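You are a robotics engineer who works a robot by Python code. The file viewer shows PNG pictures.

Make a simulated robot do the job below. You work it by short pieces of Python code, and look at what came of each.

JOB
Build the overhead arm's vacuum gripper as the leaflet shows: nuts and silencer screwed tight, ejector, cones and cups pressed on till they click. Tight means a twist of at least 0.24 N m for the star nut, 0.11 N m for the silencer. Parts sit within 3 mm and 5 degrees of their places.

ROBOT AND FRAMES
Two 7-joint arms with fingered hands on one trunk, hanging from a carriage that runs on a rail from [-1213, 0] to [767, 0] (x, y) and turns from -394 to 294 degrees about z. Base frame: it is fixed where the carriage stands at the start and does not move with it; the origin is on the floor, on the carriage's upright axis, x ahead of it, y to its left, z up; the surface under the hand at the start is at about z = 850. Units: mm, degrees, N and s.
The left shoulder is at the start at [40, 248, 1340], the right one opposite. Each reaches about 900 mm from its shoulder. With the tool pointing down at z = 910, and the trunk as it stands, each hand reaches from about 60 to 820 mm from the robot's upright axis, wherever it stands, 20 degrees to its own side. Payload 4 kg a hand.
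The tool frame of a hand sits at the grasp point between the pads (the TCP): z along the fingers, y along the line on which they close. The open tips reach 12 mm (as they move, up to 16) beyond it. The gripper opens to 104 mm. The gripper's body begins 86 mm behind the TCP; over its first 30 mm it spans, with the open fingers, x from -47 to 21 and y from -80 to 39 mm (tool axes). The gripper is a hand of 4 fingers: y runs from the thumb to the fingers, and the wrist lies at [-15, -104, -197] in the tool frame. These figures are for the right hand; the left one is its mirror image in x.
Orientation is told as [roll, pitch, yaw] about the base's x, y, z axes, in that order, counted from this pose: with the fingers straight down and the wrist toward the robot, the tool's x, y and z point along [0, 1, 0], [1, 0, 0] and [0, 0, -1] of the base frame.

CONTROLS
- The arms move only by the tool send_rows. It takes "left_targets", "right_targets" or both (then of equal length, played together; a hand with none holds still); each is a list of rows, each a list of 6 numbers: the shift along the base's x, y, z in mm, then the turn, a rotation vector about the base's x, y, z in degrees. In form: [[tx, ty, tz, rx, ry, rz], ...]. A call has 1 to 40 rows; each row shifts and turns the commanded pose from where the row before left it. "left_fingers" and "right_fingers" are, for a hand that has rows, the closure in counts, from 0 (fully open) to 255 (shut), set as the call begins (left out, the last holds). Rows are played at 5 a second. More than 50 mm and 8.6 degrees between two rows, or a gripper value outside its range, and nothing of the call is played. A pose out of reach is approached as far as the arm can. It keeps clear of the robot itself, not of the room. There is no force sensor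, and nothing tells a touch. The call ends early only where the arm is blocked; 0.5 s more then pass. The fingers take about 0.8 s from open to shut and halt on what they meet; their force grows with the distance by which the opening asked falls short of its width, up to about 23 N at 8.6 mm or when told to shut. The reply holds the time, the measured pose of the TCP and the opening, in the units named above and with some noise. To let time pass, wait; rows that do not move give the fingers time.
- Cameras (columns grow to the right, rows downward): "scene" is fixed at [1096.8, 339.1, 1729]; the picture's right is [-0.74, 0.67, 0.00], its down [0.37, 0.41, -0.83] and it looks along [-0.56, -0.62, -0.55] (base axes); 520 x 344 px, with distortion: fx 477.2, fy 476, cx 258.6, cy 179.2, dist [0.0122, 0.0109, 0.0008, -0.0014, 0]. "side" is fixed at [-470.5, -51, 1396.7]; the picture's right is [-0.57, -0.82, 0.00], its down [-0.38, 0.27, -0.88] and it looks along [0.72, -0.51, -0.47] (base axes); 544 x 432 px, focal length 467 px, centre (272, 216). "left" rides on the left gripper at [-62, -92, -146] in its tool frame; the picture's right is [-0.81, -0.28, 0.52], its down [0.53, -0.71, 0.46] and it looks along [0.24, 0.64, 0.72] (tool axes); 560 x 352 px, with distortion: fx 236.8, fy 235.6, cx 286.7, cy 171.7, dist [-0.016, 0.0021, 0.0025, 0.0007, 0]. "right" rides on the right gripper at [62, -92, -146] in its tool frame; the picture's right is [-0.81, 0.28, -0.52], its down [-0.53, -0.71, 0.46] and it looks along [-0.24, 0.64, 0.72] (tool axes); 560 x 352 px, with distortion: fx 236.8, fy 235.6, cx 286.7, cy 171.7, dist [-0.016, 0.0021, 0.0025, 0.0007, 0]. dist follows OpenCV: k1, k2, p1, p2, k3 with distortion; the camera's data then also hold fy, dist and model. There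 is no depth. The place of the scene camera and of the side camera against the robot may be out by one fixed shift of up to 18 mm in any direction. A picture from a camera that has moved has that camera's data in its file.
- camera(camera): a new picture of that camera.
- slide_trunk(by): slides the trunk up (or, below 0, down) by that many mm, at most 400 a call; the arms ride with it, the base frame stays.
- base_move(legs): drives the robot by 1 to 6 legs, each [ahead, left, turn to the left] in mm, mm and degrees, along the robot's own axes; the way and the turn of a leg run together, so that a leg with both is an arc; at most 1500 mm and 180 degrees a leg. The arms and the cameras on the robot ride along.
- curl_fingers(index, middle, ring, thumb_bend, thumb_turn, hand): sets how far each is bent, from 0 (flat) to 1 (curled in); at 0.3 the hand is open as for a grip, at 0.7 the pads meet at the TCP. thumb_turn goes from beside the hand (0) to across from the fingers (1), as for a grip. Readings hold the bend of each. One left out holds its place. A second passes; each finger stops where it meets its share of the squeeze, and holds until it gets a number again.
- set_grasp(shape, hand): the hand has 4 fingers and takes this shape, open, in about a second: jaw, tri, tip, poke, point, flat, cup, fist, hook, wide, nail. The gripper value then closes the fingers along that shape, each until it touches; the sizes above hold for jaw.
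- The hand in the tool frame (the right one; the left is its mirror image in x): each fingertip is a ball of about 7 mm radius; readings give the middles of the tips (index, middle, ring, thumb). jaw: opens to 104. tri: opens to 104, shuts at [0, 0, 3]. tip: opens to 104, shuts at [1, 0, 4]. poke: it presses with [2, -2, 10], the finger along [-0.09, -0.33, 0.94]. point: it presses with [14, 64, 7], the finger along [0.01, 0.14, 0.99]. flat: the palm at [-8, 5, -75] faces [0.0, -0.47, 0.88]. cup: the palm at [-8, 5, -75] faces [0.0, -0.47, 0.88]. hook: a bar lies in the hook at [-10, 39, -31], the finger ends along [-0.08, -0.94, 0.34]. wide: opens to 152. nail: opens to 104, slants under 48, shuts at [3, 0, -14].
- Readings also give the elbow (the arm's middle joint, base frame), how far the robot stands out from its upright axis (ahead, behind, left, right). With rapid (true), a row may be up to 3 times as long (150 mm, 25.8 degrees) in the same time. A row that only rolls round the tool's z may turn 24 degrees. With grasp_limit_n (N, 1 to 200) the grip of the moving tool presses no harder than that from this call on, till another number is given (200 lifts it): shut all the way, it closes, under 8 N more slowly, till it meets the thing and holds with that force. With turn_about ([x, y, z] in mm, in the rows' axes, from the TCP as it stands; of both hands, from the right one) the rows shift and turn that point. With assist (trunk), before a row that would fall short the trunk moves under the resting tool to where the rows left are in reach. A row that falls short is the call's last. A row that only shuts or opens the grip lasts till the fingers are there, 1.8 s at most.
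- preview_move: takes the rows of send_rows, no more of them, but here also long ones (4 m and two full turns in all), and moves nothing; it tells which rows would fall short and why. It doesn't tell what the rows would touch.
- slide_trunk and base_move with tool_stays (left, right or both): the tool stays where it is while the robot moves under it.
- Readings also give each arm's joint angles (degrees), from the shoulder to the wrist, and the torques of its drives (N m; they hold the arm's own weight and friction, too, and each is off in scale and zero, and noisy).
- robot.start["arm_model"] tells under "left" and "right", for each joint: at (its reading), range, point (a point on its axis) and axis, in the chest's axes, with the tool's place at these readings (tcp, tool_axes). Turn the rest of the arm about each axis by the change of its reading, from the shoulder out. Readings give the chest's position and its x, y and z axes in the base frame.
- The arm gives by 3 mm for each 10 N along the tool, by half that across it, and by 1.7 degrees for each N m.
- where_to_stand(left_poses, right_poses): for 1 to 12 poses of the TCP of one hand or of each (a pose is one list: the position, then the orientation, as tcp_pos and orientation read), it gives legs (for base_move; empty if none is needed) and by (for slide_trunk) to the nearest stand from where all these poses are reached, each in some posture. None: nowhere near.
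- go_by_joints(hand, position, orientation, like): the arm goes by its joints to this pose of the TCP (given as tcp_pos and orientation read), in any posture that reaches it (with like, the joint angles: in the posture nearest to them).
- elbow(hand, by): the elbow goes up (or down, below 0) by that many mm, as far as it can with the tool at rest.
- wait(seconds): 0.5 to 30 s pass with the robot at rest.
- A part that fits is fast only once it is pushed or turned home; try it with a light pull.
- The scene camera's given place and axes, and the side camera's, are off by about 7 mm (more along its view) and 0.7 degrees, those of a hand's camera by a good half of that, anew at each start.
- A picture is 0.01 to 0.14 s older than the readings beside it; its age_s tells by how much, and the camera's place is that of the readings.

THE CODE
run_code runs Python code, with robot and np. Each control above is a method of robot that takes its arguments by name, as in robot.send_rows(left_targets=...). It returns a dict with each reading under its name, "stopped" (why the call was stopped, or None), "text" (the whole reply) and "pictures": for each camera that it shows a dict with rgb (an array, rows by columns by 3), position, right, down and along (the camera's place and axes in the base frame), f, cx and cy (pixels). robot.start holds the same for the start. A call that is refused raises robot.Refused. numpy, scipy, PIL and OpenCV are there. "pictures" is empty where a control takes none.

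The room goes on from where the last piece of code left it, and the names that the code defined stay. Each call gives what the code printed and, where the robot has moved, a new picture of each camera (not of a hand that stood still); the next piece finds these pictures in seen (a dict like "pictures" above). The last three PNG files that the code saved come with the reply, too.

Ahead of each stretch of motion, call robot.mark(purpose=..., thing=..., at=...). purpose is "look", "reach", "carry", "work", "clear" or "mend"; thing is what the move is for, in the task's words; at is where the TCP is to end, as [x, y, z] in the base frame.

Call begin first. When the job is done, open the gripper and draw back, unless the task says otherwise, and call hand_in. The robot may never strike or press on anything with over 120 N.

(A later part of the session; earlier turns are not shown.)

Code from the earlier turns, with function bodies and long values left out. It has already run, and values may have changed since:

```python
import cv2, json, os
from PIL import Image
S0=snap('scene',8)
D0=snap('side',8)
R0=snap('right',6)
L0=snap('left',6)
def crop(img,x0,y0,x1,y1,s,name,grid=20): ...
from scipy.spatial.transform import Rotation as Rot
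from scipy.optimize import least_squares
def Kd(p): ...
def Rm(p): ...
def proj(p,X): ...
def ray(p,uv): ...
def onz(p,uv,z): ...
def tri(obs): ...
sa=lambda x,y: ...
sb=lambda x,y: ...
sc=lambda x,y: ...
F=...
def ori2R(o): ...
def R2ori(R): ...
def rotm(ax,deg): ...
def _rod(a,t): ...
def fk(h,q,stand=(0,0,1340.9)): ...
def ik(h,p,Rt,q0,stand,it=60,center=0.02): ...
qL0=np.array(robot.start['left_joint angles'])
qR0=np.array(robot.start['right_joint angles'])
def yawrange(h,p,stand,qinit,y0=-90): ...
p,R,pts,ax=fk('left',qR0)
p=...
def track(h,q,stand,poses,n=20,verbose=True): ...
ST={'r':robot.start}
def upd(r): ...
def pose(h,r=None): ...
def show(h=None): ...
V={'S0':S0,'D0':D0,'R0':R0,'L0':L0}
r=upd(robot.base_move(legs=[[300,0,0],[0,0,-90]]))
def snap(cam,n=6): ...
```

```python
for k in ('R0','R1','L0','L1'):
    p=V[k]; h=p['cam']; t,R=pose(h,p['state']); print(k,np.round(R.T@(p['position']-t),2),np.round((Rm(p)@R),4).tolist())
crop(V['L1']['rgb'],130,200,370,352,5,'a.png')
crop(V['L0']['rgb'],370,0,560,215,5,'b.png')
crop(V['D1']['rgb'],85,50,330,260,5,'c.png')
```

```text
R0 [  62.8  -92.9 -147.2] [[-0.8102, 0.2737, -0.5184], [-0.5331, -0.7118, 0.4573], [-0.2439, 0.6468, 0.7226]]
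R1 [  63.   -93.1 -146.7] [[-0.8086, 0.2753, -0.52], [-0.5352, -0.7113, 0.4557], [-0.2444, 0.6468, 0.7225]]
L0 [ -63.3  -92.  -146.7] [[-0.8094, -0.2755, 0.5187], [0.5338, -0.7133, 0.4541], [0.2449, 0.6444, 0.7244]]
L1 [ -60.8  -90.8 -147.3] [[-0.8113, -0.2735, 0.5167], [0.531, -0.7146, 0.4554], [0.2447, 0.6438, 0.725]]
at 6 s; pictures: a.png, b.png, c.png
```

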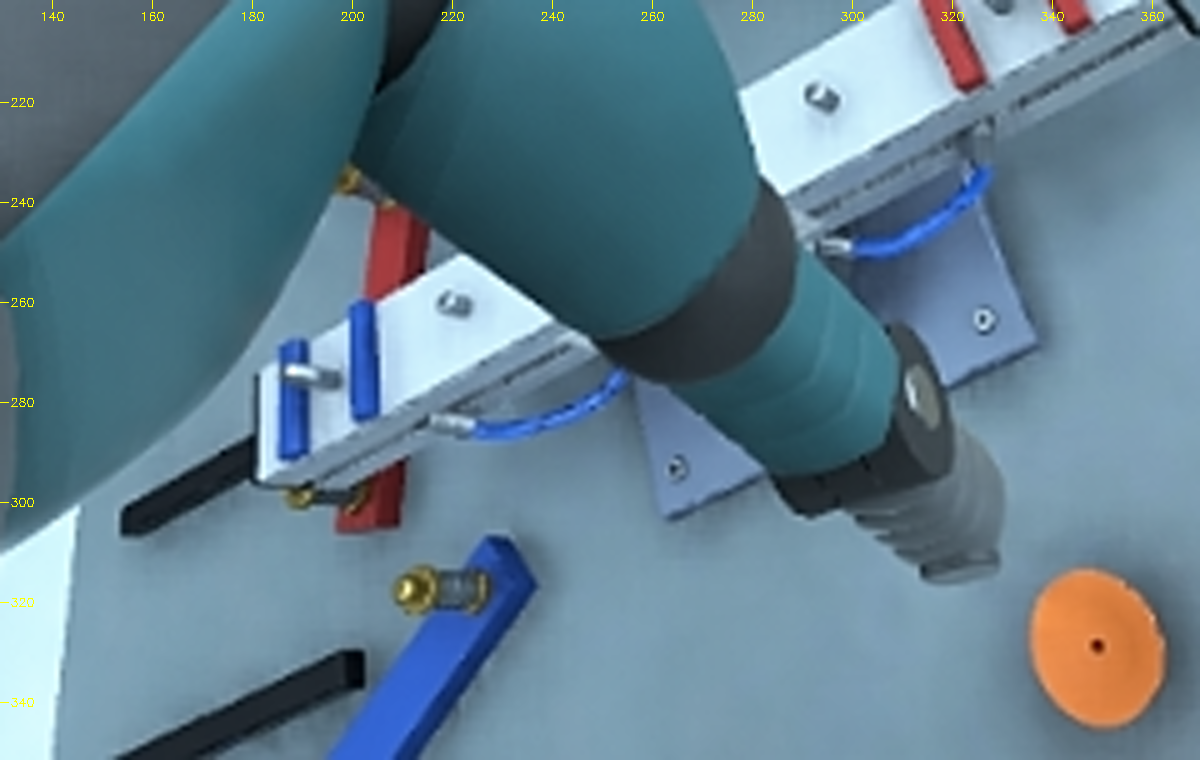

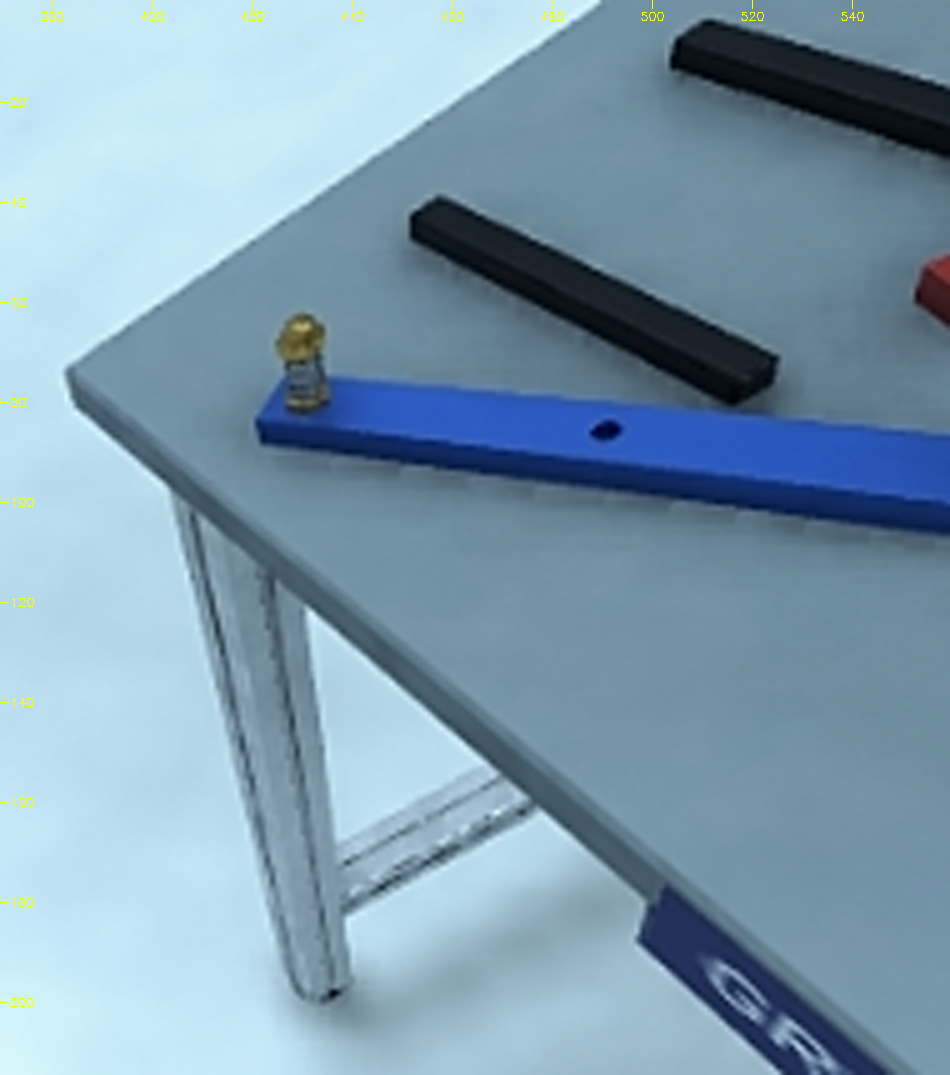

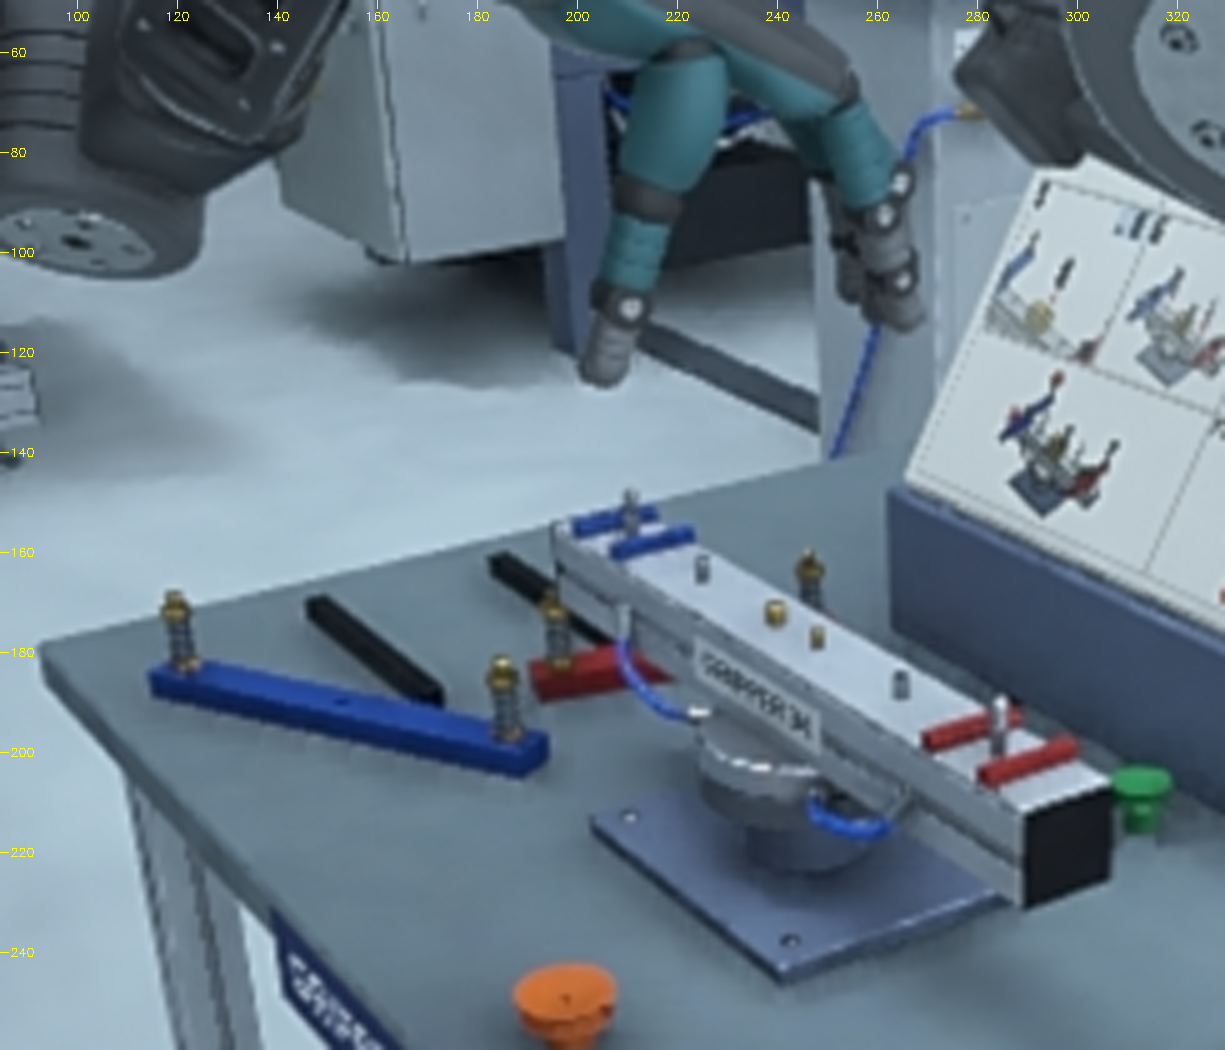

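```python
def mk(x0,y0,s): return lambda x,y:(x0+x/s-0.5,y0+y/s-0.5)
r1=mk(0,0,4); l1=mk(280,70,4); l1b=mk(130,200,5); l0=mk(370,0,5); d1=mk(85,50,5); l1c=mk(90,0,5)
OBS={}
def add(name,**kw):
    OBS.setdefault(name,{}).update({k:tuple(v) for k,v in kw.items()})
for k,v in F.items():
    if k in('nut2',): continue
    add(k,**{c+'0':uv for c,uv in v.items()})
add('orange1',L1=l1(278,1036))
add('orange2',L1=l1(498,232),R1=r1(675,410))
add('green1',L1=l1(43,453),R1=r1(211,51))
add('green2',L1=l1(790,116),R1=r1(860,579))
add('cone1',L1=l1(694,286),R1=r1(587,494),D0=sb(971,503),S0=sa(983,88))
add('cone2',L1=l1(890,178),R1=r1(751,594),D0=sb(1100,585),S0=sa(1041,65))
add('screw1',L1=l1b(677,467)); add('screw2',L1=l1(187,776))
add('studB_top',L1=l1b(287,372)); add('studR_top',L1=l1(178,499))
add('pinB',L1=l1b(447,300)); add('pinR',L1=l1(53,593))
add('bluehole',L0=l0(606,430)); add('bluenip2',L0=l0(303,318),D0=d1(174,593)); add('bluenip1',L1=l1b(402,591))
add('sil',R1=r1(521,1151))
add('nut1',D0=sb(670,665),R1=r1(219,745),L1=l1(866,676))
add('ejtop',L1=l1(605,738))
add('bs1',D0=sb(964,467),R1=r1(518,345),L1=l1(364,343))
add('bs2',D0=sb(498,667),L1=l1(760,894))
add('plinthBR',D0=sb(1026,399),R1=r1(561,240),S0=sa(697,141))
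add('plinthBR2',D0=sb(1259,306),R1=r1(757,128),L1=l1(243,288))
add('tabc',D0=d1(41,644),L0=l0(67,369),R0=sc(580,14))
add('capTF',D0=sb(699,311),R1=r1(84,191),L1=l1(328,512))
add('capTB',D0=sb(768,289),R1=r1(209,147),L1=l1(283,427))
add('capBF',D0=sb(699,386),R1=r1(123,296),L1=l1(361,547))
for i,(a,b,c) in enumerate([((850,561),(419,495),(537,460)),((729,615),(275,605),(646,596)),((834,697),(455,704),(828,509)),((953,794),(622,794),(1029,410)),((697,766),(302,850),(998,676)),((597,673),(88,742),(781,768))]):
    add('peg%d'%i,D0=sb(*a),R1=r1(*b),L1=l1(*c))
add('leafTR',D0=mk(255,35,6)(1085,188),S0=mk(80,35,7)(920,73))
add('leafTL',D0=mk(255,35,6)(325,59),S0=mk(80,35,7)(72,291),L1=l1c(39,596))
add('leafBR',D0=mk(255,35,6)(716,975),L1=l1c(1157,602),R1=r1(567,84))
MOUNT={'right':(np.array([62.5,-92.5,-146.7]),np.array([[-0.8098,0.2747,-0.5185],[-0.5335,-0.7125,0.4558],[-0.2443,0.6455,0.7236]]))}
MOUNT['left']=(MOUNT['right'][0]*[-1,1,1],MOUNT['right'][1]*np.array([[1,-1,-1],[-1,1,1],[-1,1,1]]))
def orth(R): u,s,vt=np.linalg.svd(R); return u@vt
def toolpose(p):
    "best tool pose for a hand picture: mean of the reading and of the camera's given place"
    h=p['cam']; t,R=pose(h,p['state']); mp,mR=MOUNT[h]
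    R2=Rm(p).T@orth(mR); Rb=orth(R+R2); t2=np.array(p['position'])-Rb@mp
    return (t+t2)/2,Rb
CAL={c:np.zeros(6) for c in ('scene','side','left','right')}; DV={}
def camfrom(p,cal,dv=None):
    q={k:p[k] for k in ('f','fy','cx','cy','dist','rgb','cam') if k in p}
    if p['cam'] in('scene','side'):
        pos=np.array(p['position'])+cal[:3]; R=Rm(p)@Rot.from_rotvec(np.radians(cal[3:])).as_matrix().T
    else:
        if 'tool' not in p: p['tool']=toolpose(p)
        t,Rt=p['tool']
        if dv is not None: t=t+dv[:3]; Rt=Rot.from_rotvec(np.radians(dv[3:])).as_matrix()@Rt
        mp,mR=MOUNT[p['cam']]
        pos=t+Rt@(mp+cal[:3]); R=orth(mR)@Rot.from_rotvec(np.radians(cal[3:])).as_matrix().T@Rt.T
        q['tool']=(t,Rt)
    q.update(position=pos,right=R[0],down=R[1],along=R[2]); return q
def cam(k):
    if isinstance(k,str): return camfrom(V[k],CAL[V[k]['cam']],DV.get(k))
    return camfrom(k,CAL[k['cam']])
PT={}
TOOLPTS=[]   # (view, hand, state-view, point in tool frame, uv, sigma)
def fastproj(q,X):
    R=np.array([q['right'],q['down'],q['along']]); Xc=(np.atleast_2d(X)-q['position'])@R.T
    x=Xc[:,0]/Xc[:,2];y=Xc[:,1]/Xc[:,2]; d=q.get('dist',np.zeros(5)); r2=x*x+y*y; k=1+d[0]*r2+d[1]*r2*r2
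    return np.c_[q['f']*(x*k+2*d[2]*x*y+d[3]*(r2+2*x*x))+q['cx'],q.get('fy',q['f'])*(y*k+d[2]*(r2+2*y*y)+2*d[3]*x*y)+q['cy']]
def BA(verbose=True,thr=0.8,extra=None):
    names=[n for n in OBS if len(OBS[n])>=2]; views=sorted({v for n in names for v in OBS[n]}|{t[0] for t in TOOLPTS})
    hv=[v for v in views if V[v]['cam'] in('left','right')]; cs=list(CAL)
    for n in names:
        if n not in PT: PT[n]=tri([(cam(v),uv) for v,uv in OBS[n].items()])[0]
    x0=np.r_[np.concatenate([CAL[c] for c in cs]),np.concatenate([DV.get(v,np.zeros(6)) for v in hv]),np.concatenate([PT[n] for n in names])]
    idx={v:[(i,OBS[n][v]) for i,n in enumerate(names) if v in OBS[n]] for v in views}
    def unpack(x):
        cal={c:x[6*i:6*i+6] for i,c in enumerate(cs)}; dv={v:x[24+6*i:30+6*i] for i,v in enumerate(hv)}
        return cal,dv,x[24+6*len(hv):].reshape(-1,3)
    def res(x):
        cal,dv,X=unpack(x); out=[]; Q={}
        for v in views:
            q=Q[v]=camfrom(V[v],cal[V[v]['cam']],dv.get(v))
            if idx[v]:
                e=(fastproj(q,X[[i for i,_ in idx[v]]])-np.array([u for _,u in idx[v]])).ravel()/0.4
                out.append(e/(1+(e/2.5)**2)**0.25)
        for v,hvw,pt,uv,sg in TOOLPTS:
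            t,R=(Q[hvw] if hvw in Q else cam(hvw))['tool']; out.append((fastproj(Q[v],t+R@np.array(pt))[0]-uv)/sg)
        for c in cs: out.append(cal[c]/(np.array([12]*3+[0.7]*3) if c in('scene','side') else np.array([3]*3+[0.35]*3)))
        for v in hv: out.append(dv[v]/np.array([0.5]*3+[0.06]*3))
        if extra: out.append(np.array(extra({n:X[i] for i,n in enumerate(names)})))
        return np.concatenate(out)
    s=least_squares(res,x0,method='lm'); cal,dv,X=unpack(s.x)
    CAL.update(cal);DV.update(dv);PT.update({n:X[i] for i,n in enumerate(names)})
    cov=np.linalg.inv(s.jac.T@s.jac); sd=np.sqrt(np.diag(cov))
    print('cost',round(s.cost,1),'n',len(s.fun)-len(x0))
    for i,c in enumerate(cs): print(c,np.round(CAL[c],2).tolist(),'sd',np.round(sd[6*i:6*i+6],2).tolist())
    if verbose:
      for i,n in enumerate(names):
        es={v:np.round(proj(cam(v),PT[n])[0]-uv,1).tolist() for v,uv in OBS[n].items()}
        print(n,PT[n],sd[24+6*len(hv)+3*i:][:3],{v:e for v,e in es.items() if np.hypot(*e)>thr})
BA()
```

```text
cost 256.1 n 133
scene [-10.77, 2.86, -5.71, 0.92, 0.18, 0.68] sd [6.82, 5.66, 5.93, 0.22, 0.16, 0.22]
side [-2.36, 1.94, -11.48, 0.4, -0.56, -0.02] sd [4.24, 2.79, 3.13, 0.16, 0.11, 0.2]
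left [1.08, 0.95, -0.09, 0.03, -0.06, -0.22] sd [1.46, 1.64, 2.15, 0.17, 0.12, 0.2]
right [-1.53, 0.15, -0.98, 0.03, -0.03, 0.49] sd [1.98, 1.6, 2.14, 0.15, 0.15, 0.2]
studB_top [ 532.8 -560.9  991.5] [2.9 2.9 3.1] {}
studR_top [ 223.1 -562.6  991.6] [1.7 2.7 3.1] {'S0': [-0.1, -0.8]}
pinB [ 464.2 -562.3  976.7] [2.5 2.8 3.2] {}
pinR [ 293.  -562.   976.6] [1.9 2.7 3.2] {}
brass1 [ 396.4 -561.7  974.6] [2.4 2.9 3.2] {}
brass2 [ 360.  -561.4  974.9] [2.  2.7 3.2] {}
orange1 [ 302.9 -396.5  871.2] [1.4 1.7 3.6] {}
orange2 [  35.8 -676.6  877.3] [2.  3.5 3.6] {}
green1 [ 313.7 -716.5  869.1] [2.3 3.8 3.8] {}
green2 [ -91.5 -647.8  877.3] [2.3 3.4 3.6] {}
cone1 [  12.1 -566.7  930.5] [1.7 2.7 3.3] {}
cone2 [ -63.1 -567.1  929.5] [2.  2.8 3.3] {'S0': [0.1, -1.0]}
bluehole [ 661.3 -442.7  861.9] [3.5 2.6 3.7] {}
bluenip1 [ 564.2 -495.6  907. ] [3.  2.6 3.5] {}
bluenip2 [ 755.8 -389.9  907.4] [4.  2.6 3.5] {}
rednip1 [ 634.2 -560.6  904.3] [3.5 3.2 3.7] {}
rednip2 [ 601.2 -706.7  905.4] [3.6 4.  3.7] {}
screw1 [ 453.9 -507.2  858.4] [2.4 2.5 3.7] {'S0': [-1.0, -0.1]}
screw2 [ 302.9 -506.6  860.2] [1.6 2.4 3.7] {}
ejtop [ 134.9 -442.4  892.6] [1.2 1.9 3.5] {}
sil [-115.3 -356.3  894.4] [1.9 1.7 3.7] {}
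nut1 [  49.6 -429.4  879.5] [1.3 1.9 3.6] {}
bs1 [ 120.1 -674.6  854.5] [1.9 3.5 3.9] {}
bs2 [ 119.4 -384.   855.3] [1.1 1.6 3.8] {}
plinthBR [ 160.1 -762.6  847.2] [2.2 4.1 3.9] {}
plinthBR2 [  97.8 -844.5  908.1] [2.6 5.1 3.9] {'D0': [-9.2, 0.0], 'R1': [0.2, 10.8], 'L1': [-0.6, -47.8]}
tabc [ 883.5 -342.   845. ] [5.7 2.9 4.3] {}
capTF [ 176.5 -539.9  966. ] [1.6 2.5 3.2] {}
capTB [ 175.  -583.3  966.4] [1.7 2.8 3.2] {'R1': [-0.3, 0.9]}
capBF [ 174.3 -539.3  923.3] [1.6 2.5 3.4] {}
peg0 [  87.7 -567.   856.7] [1.6 2.8 3.8] {}
peg1 [  87.2 -491.4  856.7] [1.4 2.3 3.7] {}
peg2 [  12.2 -491.4  856.9] [1.5 2.3 3.7] {}
peg3 [ -63.4 -491.5  857.1] [1.8 2.4 3.7] {}
peg4 [  12.1 -416.3  856.7] [1.4 1.8 3.7] {}
peg5 [  87.7 -416.5  857.3] [1.2 1.8 3.7] {}
leafTR [ 167.7 -918.1 1202.2] [2.8 5.  2.7] {}
leafTL [ 590.6 -916.4 1202.6] [4.  5.2 2.9] {}
leafBR [ 169.  -770.2  937.1] [2.3 4.2 3.5] {}
at 6 s; pictures: none, as the robot has not moved
```

```python
OBS['plinthBR2'].pop('L1'); PT.pop('plinthBR2')
from scipy.interpolate import PchipInterpolator, CubicSpline
CMD={}; NAVG={}
for h,k in (('left','L1'),('right','R1')): CMD[h]=list(toolpose(V[k])); NAVG[h]=2
def plan(h,wps,v=45.,w=8.,start=None,ease=True,nmin=1):
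    "smooth path through waypoints [(pos,ori|R),...] -> list of poses"
    p0,R0_=start or CMD[h]; Ps=[np.array(p0,float)]; Rs=[R0_]
    for p,o in wps:
        Ps.append(Ps[-1] if p is None else np.array(p,float)); Rs.append(Rs[-1] if o is None else (ori2R(o) if np.shape(o)==(3,) else np.array(o)))
    rv=[Rot.from_matrix(Rs[i+1]@Rs[i].T).as_rotvec() for i in range(len(wps))]
    d=[max(np.linalg.norm(Ps[i+1]-Ps[i])/v,np.degrees(np.linalg.norm(rv[i]))/w,1e-3) for i in range(len(wps))]
    s=np.r_[0,np.cumsum(d)]; f=PchipInterpolator(s,np.array(Ps)) if len(wps)>1 else (lambda u:Ps[0]+(Ps[1]-Ps[0])*u/s[-1])
    def at(u):
        i=min(np.searchsorted(s,u,side='right')-1,len(wps)-1)
        return np.array(f(u)),Rot.from_rotvec(rv[i]*(u-s[i])/d[i]).as_matrix()@Rs[i]
    n=max(nmin,int(np.ceil(s[-1]+(1.5 if ease and s[-1]>1.5 else 0))))
    while True:
        wts=np.ones(n)
        if ease and n>=4: wts[0]=0.5;wts[-1]=0.35;wts[-2]=0.75
        u=np.cumsum(wts)/wts.sum()*s[-1]; out=[at(min(x,s[-1])) for x in u]
        prev=(Ps[0],Rs[0]); ok=True
        for q in out:
            if np.linalg.norm(q[0]-prev[0])>min(49.5,v*1.3) or np.degrees(Rot.from_matrix(q[1]@prev[1].T).magnitude())>max(8.5,w): ok=False
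            prev=q
        if ok: return out
        n+=1
def torows(h,poses):
    p,R=CMD[h]; rows=[]
    for q,Q in poses:
        rows.append(np.r_[q-p,np.degrees(Rot.from_matrix(Q@R.T).as_rotvec())].round(4).tolist()); p,R=q,Q
    return rows
def run(left=None,right=None,lf=None,rf=None,free=True,preview=False,**kw):
    n=max(len(left or []),len(right or [])); a={}; PS={}
    for h,ps,f in (('left',left,lf),('right',right,rf)):
        if ps:
            ps=list(ps)+[ps[-1]]*(n-len(ps)); PS[h]=ps; a[h+'_targets']=torows(h,ps)
            if f is not None and not preview: a[h+'_fingers']=int(round(f))
    if preview:
        r=robot.preview_move(**a); print(r['text']); return r
    r=upd(robot.send_rows(**a,**kw))
    for h,ps in PS.items():
        CMD[h]=[ps[-1][0].copy(),ps[-1][1].copy()]
        t,R=pose(h); e=t-CMD[h][0]; er=Rot.from_matrix(R@CMD[h][1].T).as_rotvec()
        print(h,'at',t,r[h+'_orientation'],'err',e,np.degrees(er).round(2).tolist(),'w',r[h+'_grip_width'],'q',np.round(r[h+'_joint angles']).astype(int).tolist(),'rows',n,'t',r['t'])
        if r.get('stopped') or 'short' in r['text']: print(r['text'].split('\nt:')[0][:600])
    return r
def cnt(w): return 255*(1-w/104.)
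def tips(h): return np.array(ST['r'][h+'_fingertips'])
ang=28.9; u=np.array([np.cos(np.radians(ang)),np.sin(np.radians(ang)),0])
g=np.array([660.6,-442.7,0])+35*u
ps=plan('left',[([540,-430,1090],[0,0,-70]),([g[0],g[1],945],[0,0,ang-90])])
run(left=ps,preview=True)
robot.mark(purpose='reach',thing='blue cross arm',at=[g[0],g[1],866])
r=run(left=ps,lf=cnt(46)); print(r['text'])
```

```text
every row is in reach
left fingertips at the last pose, as now bent (base frame): [[714.0, -479.0, 942.0], [730.0, -472.0, 941.0], [745.0, -464.0, 945.0], [663.0, -374.0, 943.0]]
left at [ 690.7 -424.2  944.4] [0.0, 0.2, -61.0] err [-0.5  1.6 -0.6] [0.18, 0.1, 0.1] w 46.1 q [44, 82, -78, 125, 24, -63, 93] rows 14 t 9.1
t: 9.1
left_tcp_pos: [690.7, -424.2, 944.4]
left_orientation: [0.0, 0.2, -61.0]
left_grip_width: 46.1
left_shape: jaw
left_bend: [0.52, 0.52, 0.52, 0.52, 1.0]
left_fingertips: [[-6.0, 30.3, 4.3], [11.4, 30.2, 4.3], [26.5, 30.1, 0.2], [0.3, -30.7, 2.9]]
left_joint angles: [44.0, 82.1, -77.6, 125.0, 24.0, -63.3, 93.3]
left_joint torques: [7.87, 8.73, 7.86, 2.45, -0.55, -0.4, 0.0]
left_elbow: [866.3, -85.0, 1291.0]
right_tcp_pos: [-186.3, -415.9, 1147.9]
right_orientation: [0.2, 0.0, -89.2]
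right_grip_width: 103.5
right_shape: jaw
right_bend: [0.3, 0.3, 0.3, 0.3, 0.97]
right_fingertips: [[6.0, 57.6, 2.3], [-10.7, 59.0, 4.7], [-28.7, 59.4, 0.7], [-0.1, -59.5, 1.0]]
right_joint angles: [-0.9, 146.5, -38.7, 124.6, 20.9, 7.2, 109.9]
right_joint torques: [4.81, 12.04, 3.45, -3.94, 0.29, -0.06, -0.05]
right_elbow: [-141.1, -75.2, 1601.0]
left joints allow a turn about the tool's z of: [40.0, -100.0]
trunk travel left (down, up): [-462.0, 301.0]
robot x, y, heading: [297.8, 2.6, -89.4]
stands out: [487.0, 94.0, 636.0, 557.0]
chest position: [299.1, -0.3, 1341.6]
chest axes: [[0.0159, -0.9999, 0.0], [0.9999, 0.0159, 0.0], [0.0, 0.0, 1.0]]
at 9 s; pictures: scene, left, side
```

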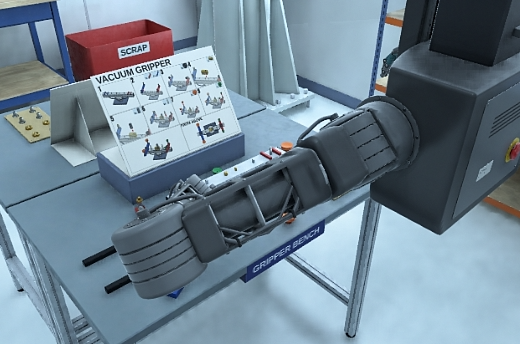

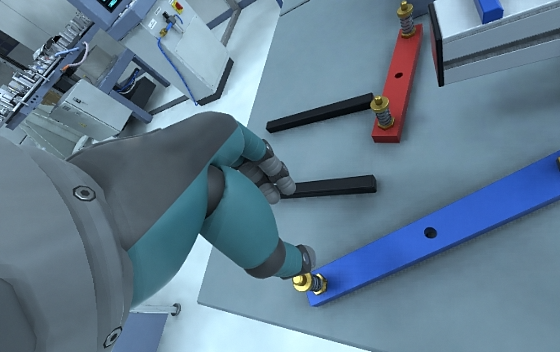

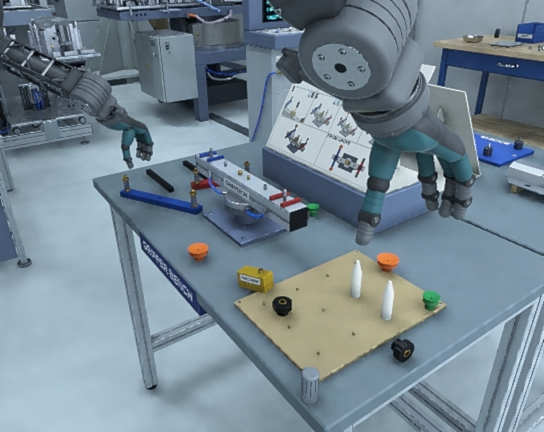

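```python
V['L2']=snap('left',8); V['D2']=snap('side',8); V['S2']=snap('scene',4)
print(onz(cam('L2'),(430,233),861.5), proj(cam('L2'),PT['bluehole']))
a=V['D1']['rgb'];b=V['D2']['rgb']
Image.fromarray(cv2.resize(np.vstack([a[130:260,85:330],b[130:260,85:330]]),None,fx=5,fy=5,interpolation=cv2.INTER_CUBIC)).save('a.png')
crop(V['L2']['rgb'],250,0,560,330,4,'b.png')
d=np.abs(a.astype(int)-b).max(2); Image.fromarray(cv2.resize(np.clip(d*4,0,255).astype(np.uint8),None,fx=2,fy=2)).save('c.png')
```

```text
[ 601.5 -435.9  861.5] [[359.1 224.8]]
at 9 s; pictures: a.png, b.png, c.png
```

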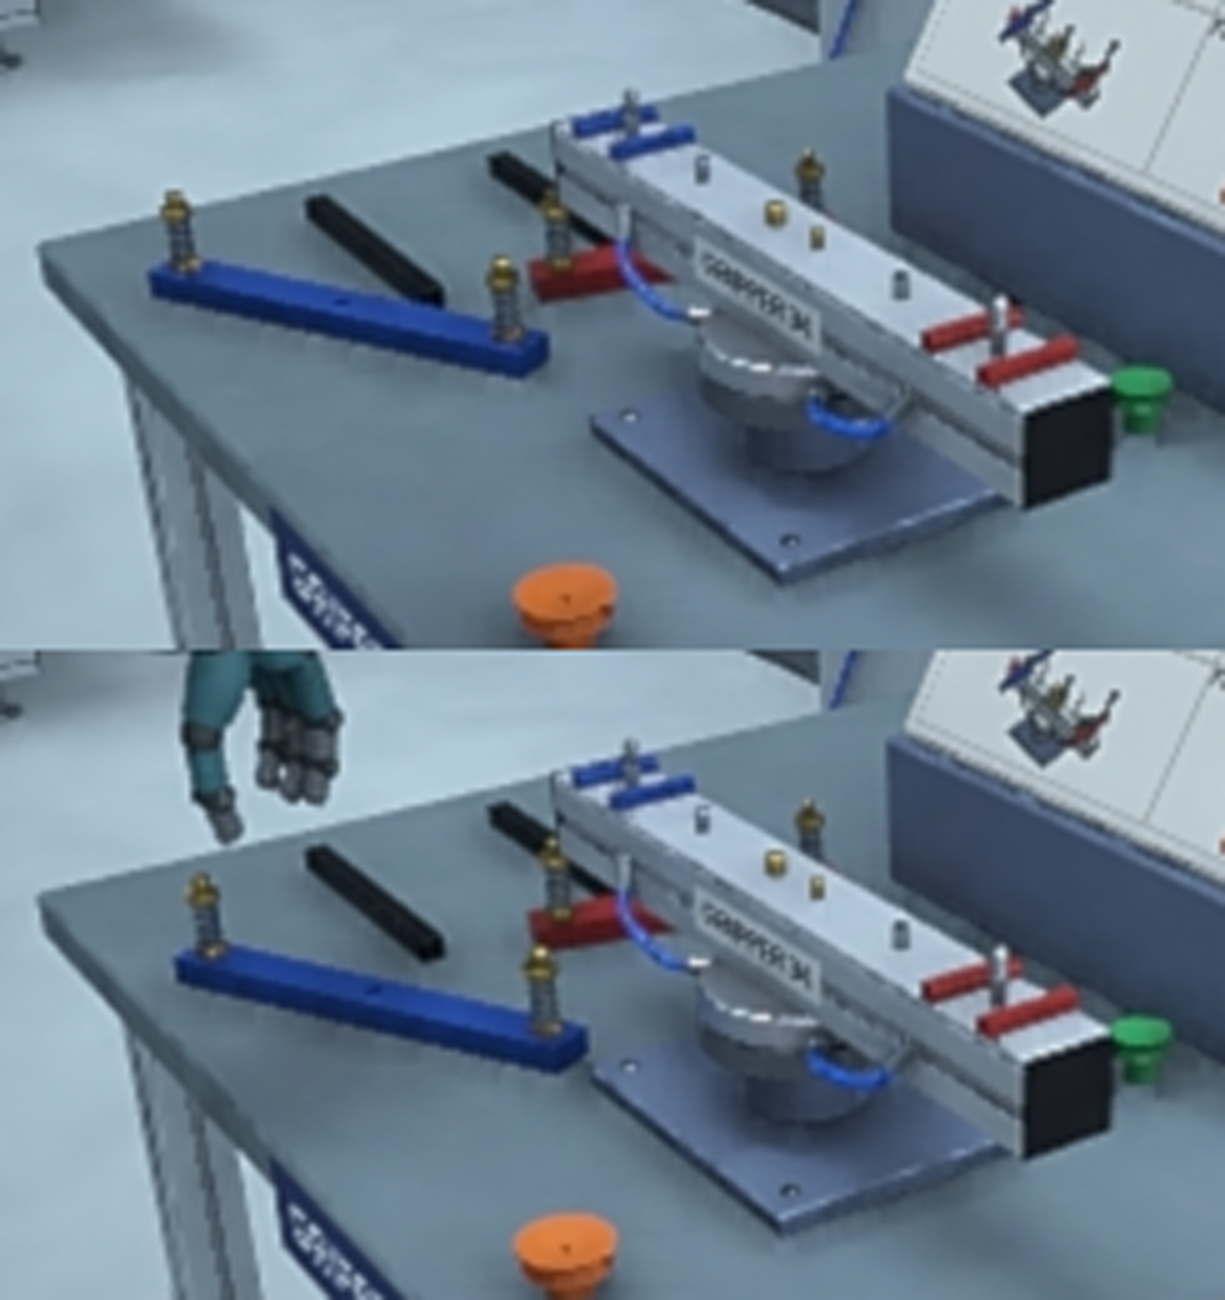

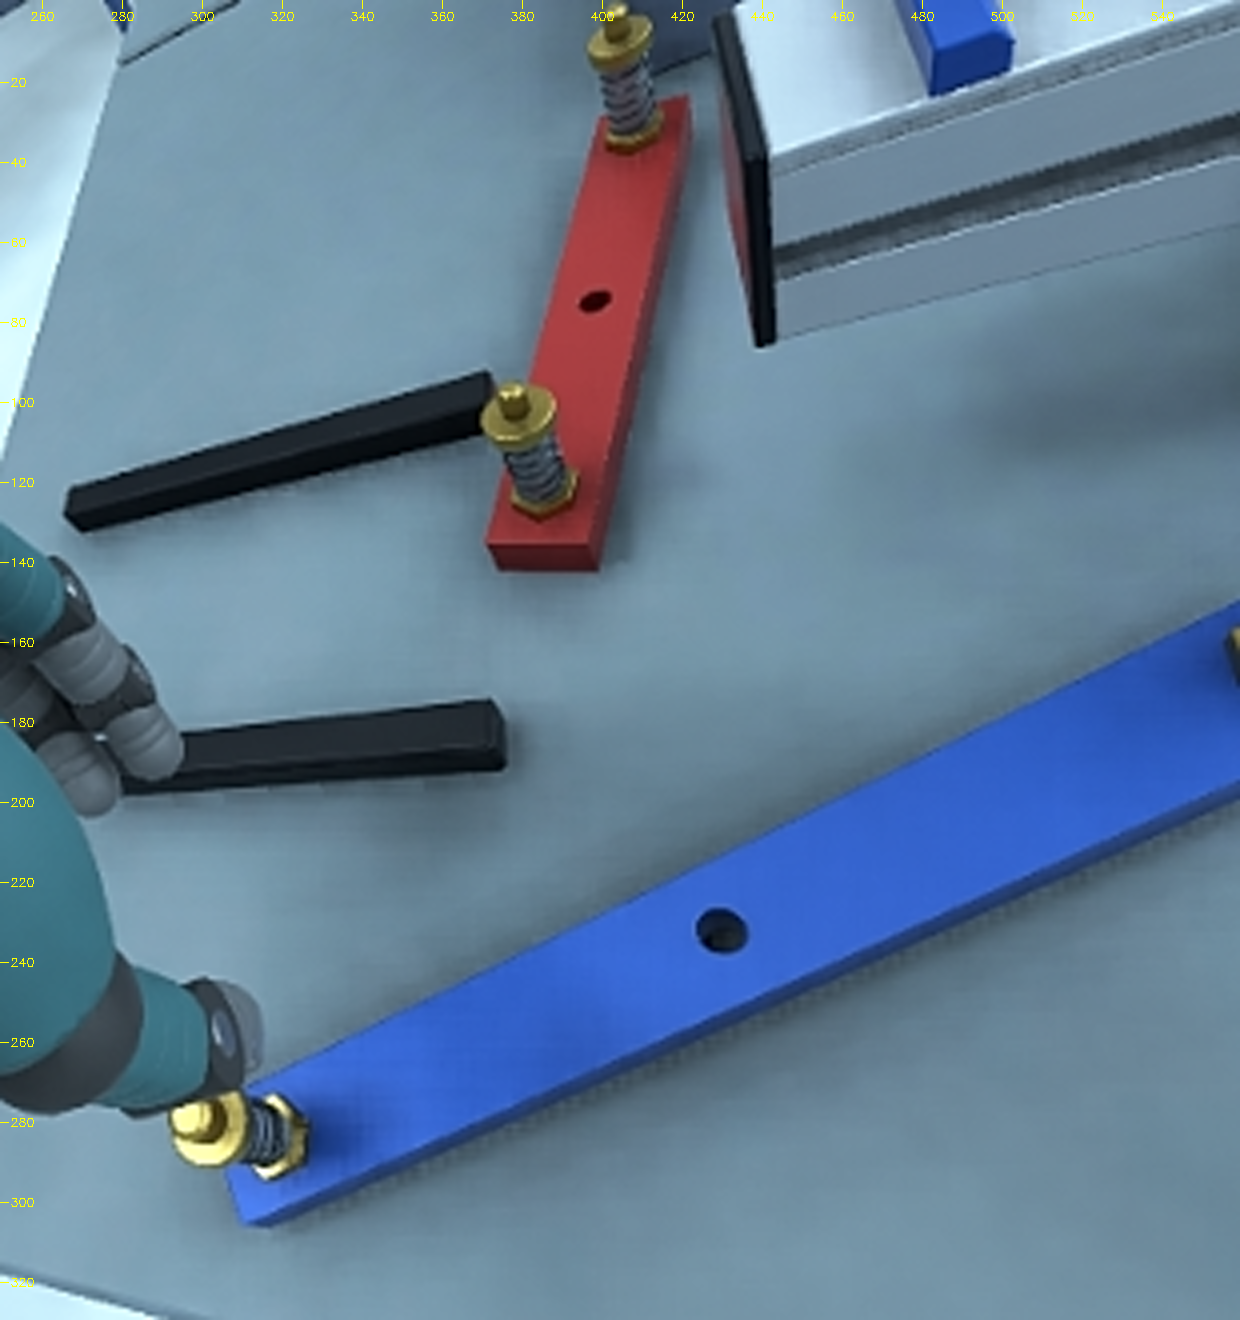

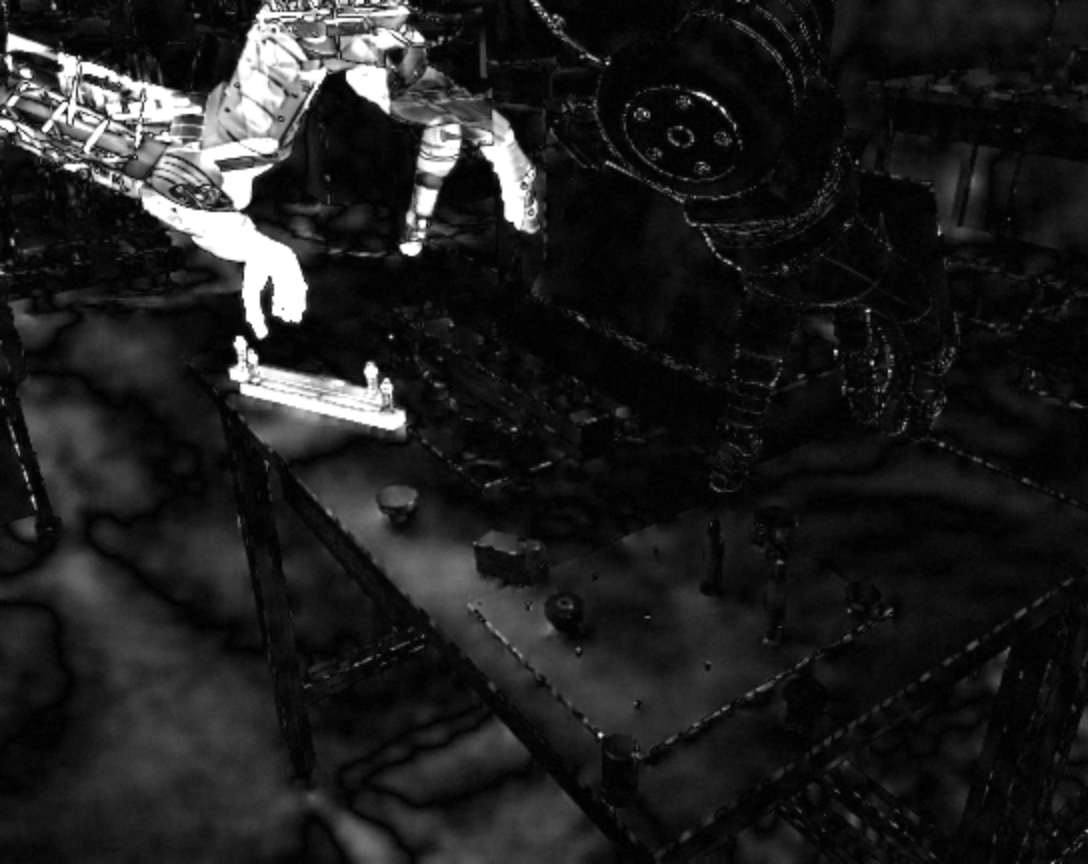

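```python
l2=mk(250,0,4); d2=lambda x,y:mk(85,130,5)(x,y-650)
def blob(k,uv,r=6,dark=True,frac=0.5):
    "centroid of a dark (or bright) spot"
    img=(V[k] if isinstance(k,str) else k)['rgb'].astype(float).max(2); x,y=int(round(uv[0])),int(round(uv[1]))
    w=img[y-r:y+r+1,x-r:x+r+1]; w=w if dark else 255-w
    bg=np.median(np.r_[w[0],w[-1],w[:,0],w[:,-1]]); m=np.clip((bg-w)/(bg-w.min())/0.75,0,1); m[m<0.2]=0
    yy,xx=np.mgrid[y-r:y+r+1,x-r:x+r+1]; return ((m*xx).sum()/m.sum(),(m*yy).sum()/m.sum())
print(blob('L2',l2(721,930),10),l2(721,930),blob('L2',l2(595,301),6))
add('redhole',L2=blob('L2',l2(595,301),6),S0=sa(316,415))
add('rednip1',L2=l2(512,392)); add('rednip2',L2=l2(616,10))
add('bluehole2',L2=blob('L2',l2(721,930),10),D2=d2(374,989))
add('bluenip2b',L2=l2(192,1115),D2=d2(202,877))
add('tabc',L2=(197.3,302.5))
add('capBF2',L2=l2(757,346),S0=sa(428,390))
add('capTF2',L2=l2(750,160),S0=sa(424,343),L1=l1b(252,481))
add('redC1',L2=l2(487,543),S0=sa(339,493),R0=sc(680,311))
add('redC2',L2=l2(589,543),S0=sa(377,481),R0=sc(669,326),D2=d2(529,918))
add('redC2b',L2=l2(599,570),S0=sa(379,501),D2=d2(538,949))
OBS['redC1'].pop('R0');OBS['redC2'].pop('R0')
def extra(P):
    e=[]
    z=[P['peg%d'%i][2] for i in range(6)]; e+=[(a-np.mean(z))/0.3 for a in z]
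    for a,b in (('studB_top','studR_top'),('pinB','pinR'),('screw1','screw2'),('leafTL','leafTR'),('bluenip1','bluenip2'),('rednip1','rednip2'),('bluenip1','rednip1'),('bluehole','redhole'),('bluehole2','redhole'),('bluenip2b','bluenip2')):
        e.append((P[a][2]-P[b][2])/0.4)
    return e
BA(extra=extra)
```

```text
(np.float64(430.0258222343028), np.float64(232.39512548699827)) (429.75, 232.0) (np.float64(398.2808417997098), np.float64(74.91128447024676))
cost 60.2 n 167
scene [-18.82, -1.25, -8.37, 0.95, 0.18, 0.71] sd [3.61, 3.84, 4.78, 0.19, 0.13, 0.17]
side [2.64, 1.34, -11.5, 0.38, -0.51, 0.0] sd [2.09, 1.88, 2.84, 0.12, 0.08, 0.13]
left [1.3, 0.04, -0.43, 0.13, -0.06, -0.24] sd [1.23, 1.15, 2.14, 0.12, 0.09, 0.14]
right [0.19, -0.71, -0.83, 0.06, 0.03, 0.42] sd [1.47, 1.15, 2.13, 0.13, 0.14, 0.14]
studB_top [ 529.7 -557.3  994. ] [1.5 1.6 2.4] {}
studR_top [ 222.7 -559.3  994. ] [1.3 1.4 2.4] {'S0': [-0.1, -0.8]}
pinB [ 461.8 -558.7  979.3] [1.3 1.5 2.4] {}
pinR [ 292.  -558.6  979.3] [1.3 1.4 2.4] {}
brass1 [ 394.6 -558.2  977.3] [1.5 1.6 2.4] {}
brass2 [ 358.5 -558.   977.6] [1.2 1.4 2.4] {}
orange1 [ 301.8 -394.5  874.5] [0.9 1.  2.5] {'S0': [-0.1, 0.8]}
orange2 [  37.  -672.5  880.7] [1.5 1.7 2.6] {}
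green1 [ 312.6 -711.6  872.7] [1.6 1.8 2.7] {}
green2 [ -89.3 -644.   880.7] [1.5 1.7 2.6] {}
cone1 [  13.4 -563.5  933.5] [1.2 1.4 2.5] {}
cone2 [ -61.2 -564.   932.5] [1.3 1.4 2.5] {'S0': [0.1, -1.0]}
bluehole [ 657.  -439.9  865.6] [1.5 1.5 2.5] {}
bluenip1 [ 561.2 -492.7  909.7] [1.4 1.5 2.4] {}
bluenip2 [ 751.  -387.8  909.9] [1.7 1.6 2.4] {}
rednip1 [ 631.2 -556.7  909.4] [1.4 1.7 2.4] {'D0': [-0.0, -1.3]}
rednip2 [ 598.4 -701.3  909.2] [1.5 2.1 2.4] {}
screw1 [ 451.1 -503.8  862.9] [1.3 1.4 2.5] {'S0': [-0.8, -0.4]}
screw2 [ 301.9 -503.8  863.1] [1.1 1.2 2.5] {}
ejtop [ 135.1 -440.1  895.9] [1.  1.1 2.6] {'S0': [0.1, 0.8]}
sil [-113.2 -354.9  897.7] [1.2 1.  2.6] {}
nut1 [  50.5 -427.2  882.9] [1.  1.  2.6] {}
bs1 [ 120.6 -670.3  858.1] [1.5 1.9 2.8] {}
bs2 [ 119.7 -382.   858.8] [1.  0.9 2.7] {}
plinthBR [ 160.4 -757.7  850.9] [1.7 2.1 2.8] {}
plinthBR2 [ 162.4 -966.   846.9] [4.  6.6 4.8] {}
tabc [ 876.4 -339.9  848.4] [2.7 1.6 2.8] {}
capTF [ 176.5 -536.8  968.7] [1.3 1.3 2.5] {}
capTB [ 175.  -579.8  969.2] [1.4 1.5 2.5] {'R1': [-0.3, 0.8]}
capBF [ 174.3 -536.1  926.4] [1.3 1.3 2.6] {}
peg0 [  88.4 -563.5  860.5] [1.2 1.4 2.5] {}
peg1 [  87.8 -488.6  860.5] [1.1 1.2 2.5] {}
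peg2 [  13.4 -488.7  860.5] [1.1 1.2 2.5] {}
peg3 [ -61.6 -488.9  860.5] [1.2 1.2 2.5] {}
peg4 [  13.2 -414.2  860.5] [1.  1.  2.5] {}
peg5 [  88.4 -414.4  860.5] [1.  0.9 2.5] {}
leafTR [ 168.1 -912.  1203.1] [2.2 2.5 2.4] {}
leafTL [ 587.3 -910.1 1203.1] [2.2 2.6 2.4] {}
leafBR [ 169.2 -765.1  940.1] [1.7 2.3 2.7] {}
redhole [ 615.3 -628.8  865.6] [1.5 2.  2.5] {}
bluehole2 [ 601.2 -434.3  865.7] [1.2 1.3 2.5] {}
bluenip2b [ 695.8 -383.4  909.8] [1.5 1.3 2.4] {}
capBF2 [ 581.5 -530.7  930.8] [1.3 3.  3.5] {}
capTF2 [ 580.1 -537.1  967.5] [1.2 1.7 2.3] {'S0': [-1.3, -0.9]}
redC1 [ 647.5 -542.3  869.5] [1.4 2.2 3.1] {}
redC2 [ 621.2 -534.2  872. ] [1.3 1.7 2.6] {'S0': [1.0, -0.2]}
redC2b [ 621.6 -538.2  852.7] [1.4 1.7 2.6] {}
at 9 s; pictures: none, as the robot has not moved
```

```python
c=cam('L2')
def line(c,a,b,z):
    A=onz(c,a,z);B=onz(c,b,z); d=B-A; return A,np.degrees(np.arctan2(d[1],d[0]))
def overlay(k,segs,box,s,name,pts=(),grid=20):
    c=cam(k); x0,y0,x1,y1=box; crop(c['rgb'],x0,y0,x1,y1,s,name,grid); im=np.array(Image.open(name))
    f=lambda X:np.round((proj(c,X)-[x0,y0]+0.5)*s*16-8).astype(np.int32)
    for sg in segs: cv2.polylines(im,[f(sg)],False,(255,0,255),1,cv2.LINE_AA,4)
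    for X in pts:
        q=f(X)[0]; cv2.circle(im,(int(q[0]),int(q[1])),40,(0,255,0),1,cv2.LINE_AA,4)
    Image.fromarray(im).save(name)
def circ(cen,r,R=np.eye(3)):
    a=np.linspace(0,2*np.pi,49); return np.array(cen)+np.c_[r*np.cos(a),r*np.sin(a),0*a]@R.T
def box3(cen,R,L,W,H):
    "edges of a box whose top centre is cen"
    q=np.array([[1,1],[1,-1],[-1,-1],[-1,1],[1,1]])*[L/2,W/2]
    top=np.array(cen)+np.c_[q,np.zeros(5)]@R.T; bot=top-H*R[:,2]
    dens=lambda P:np.vstack([np.linspace(P[i],P[i+1],8) for i in range(len(P)-1)])
    return [dens(top),dens(bot)]+[np.array([top[i],bot[i]]) for i in range(4)]
A,a1=line(c,l2(1240,600),l2(245,1087),866); B,a2=line(c,l2(1240,782),l2(243,1224),866)
H=onz(c,blob('L2',l2(721,930),10),866); n=np.array([-np.sin(np.radians(a1)),np.cos(np.radians(a1)),0])
print(a1,a2,(A-H)@n,(B-H)@n,H,np.linalg.norm(onz(c,l2(243,1224),866)-H))
Hr=onz(c,blob('L2',l2(595,301),6),866); print(Hr,np.degrees(np.arctan2(*(PT['rednip2']-PT['rednip1'])[1::-1])))
overlay('L2',box3(H,rotm([0,0,1],(a1+a2)/2),245,25,16)+[circ(H,4.5)]+box3(Hr,rotm([0,0,1],-102.8),180,25,16)+[circ(Hr,4.5)],(280,0,560,320),4,'a.png')
```

```text
28.169153142669447 28.03266790161688 -13.9477025644282 14.007997843017307 [ 601.2 -434.2  866. ] 124.11096254737461
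[ 615.4 -628.5  866. ] -102.77474155670832
at 9 s; pictures: a.png
```

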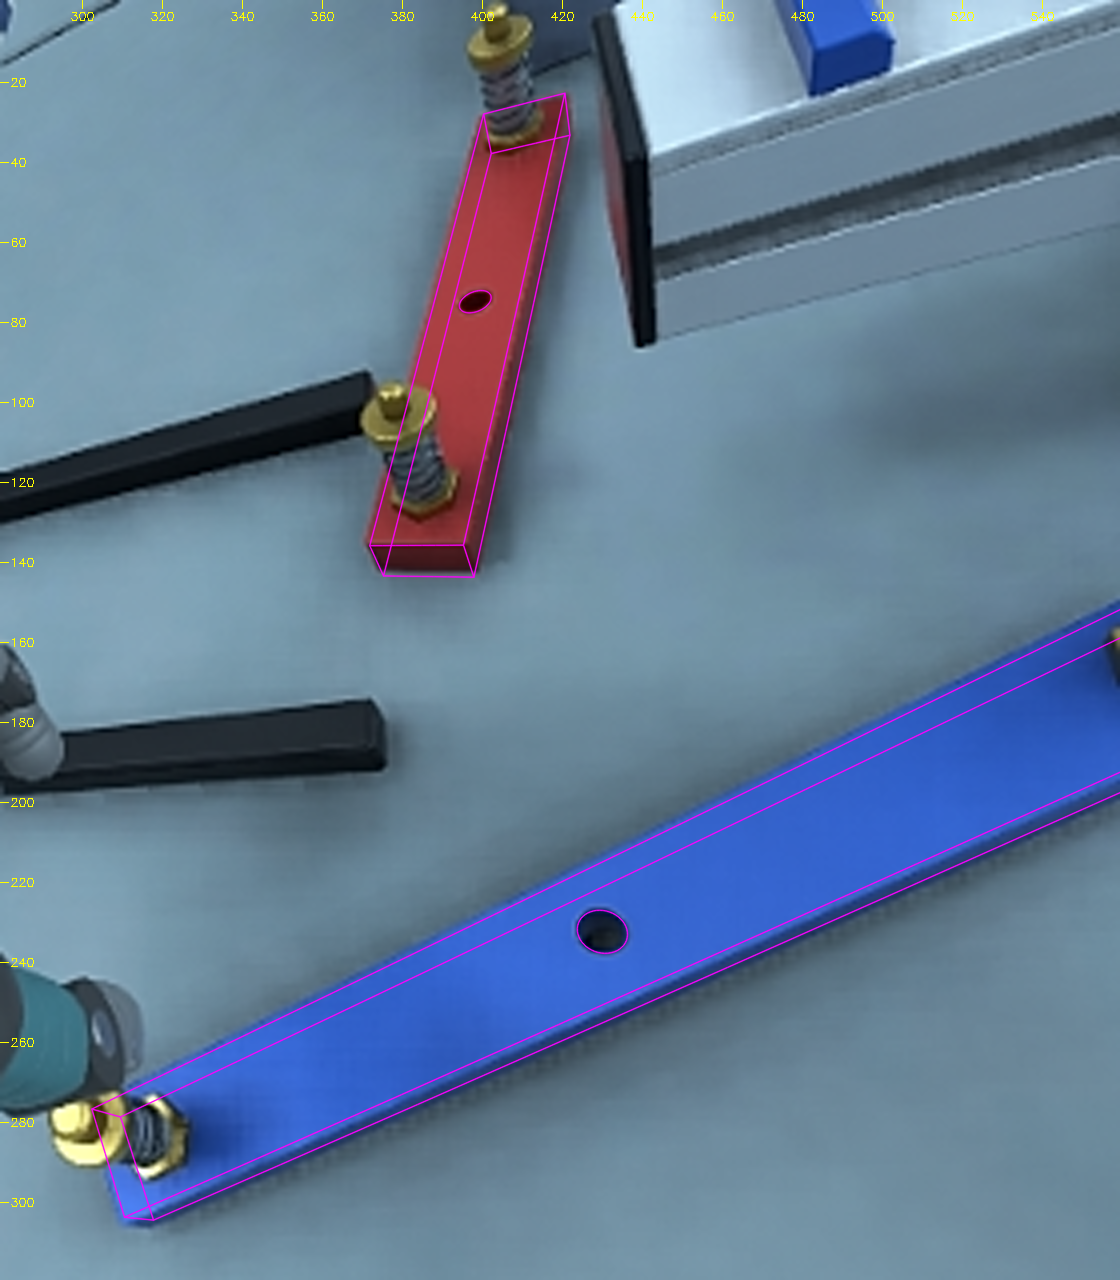

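```python
ang=28.1; u=np.array([np.cos(np.radians(ang)),np.sin(np.radians(ang)),0]); g=H+35*u
# refine the commanded-pose estimate with the readings
def sync(h,k,w=0.5):
    t,R=cam(k)['tool'] if isinstance(k,str) else k
    CMD[h][0]=CMD[h][0]+w*(t-CMD[h][0]); CMD[h][1]=Rot.from_rotvec(w*Rot.from_matrix(R@CMD[h][1].T).as_rotvec()).as_matrix()@CMD[h][1]
print(cam('L2')['tool'][0]-CMD['left'][0]); sync('left','L2')
robot.mark(purpose='reach',thing='blue cross arm',at=[g[0],g[1],863.5])
r=run(left=plan('left',[([g[0]+10,g[1]-1,920],[0,0,ang-90]),([g[0],g[1],885],None)],v=30))
V['L3']=snap('left',6)
overlay('L3',box3(H,rotm([0,0,1],ang),246,28,14)+[circ(H,4.5)],(200,60,560,352),3,'a.png')
```

```text
[-0.4  0.8 -0.1]
left at [ 632.4 -417.7  885.5] [0.1, -0.4, -61.7] err [0.3 0.  0.5] [-0.31, -0.28, 0.2] w 46.1 q [42, 71, -83, 122, 14, -69, 101] rows 5 t 10.5
at 11 s; pictures: scene, left, side, a.png
```

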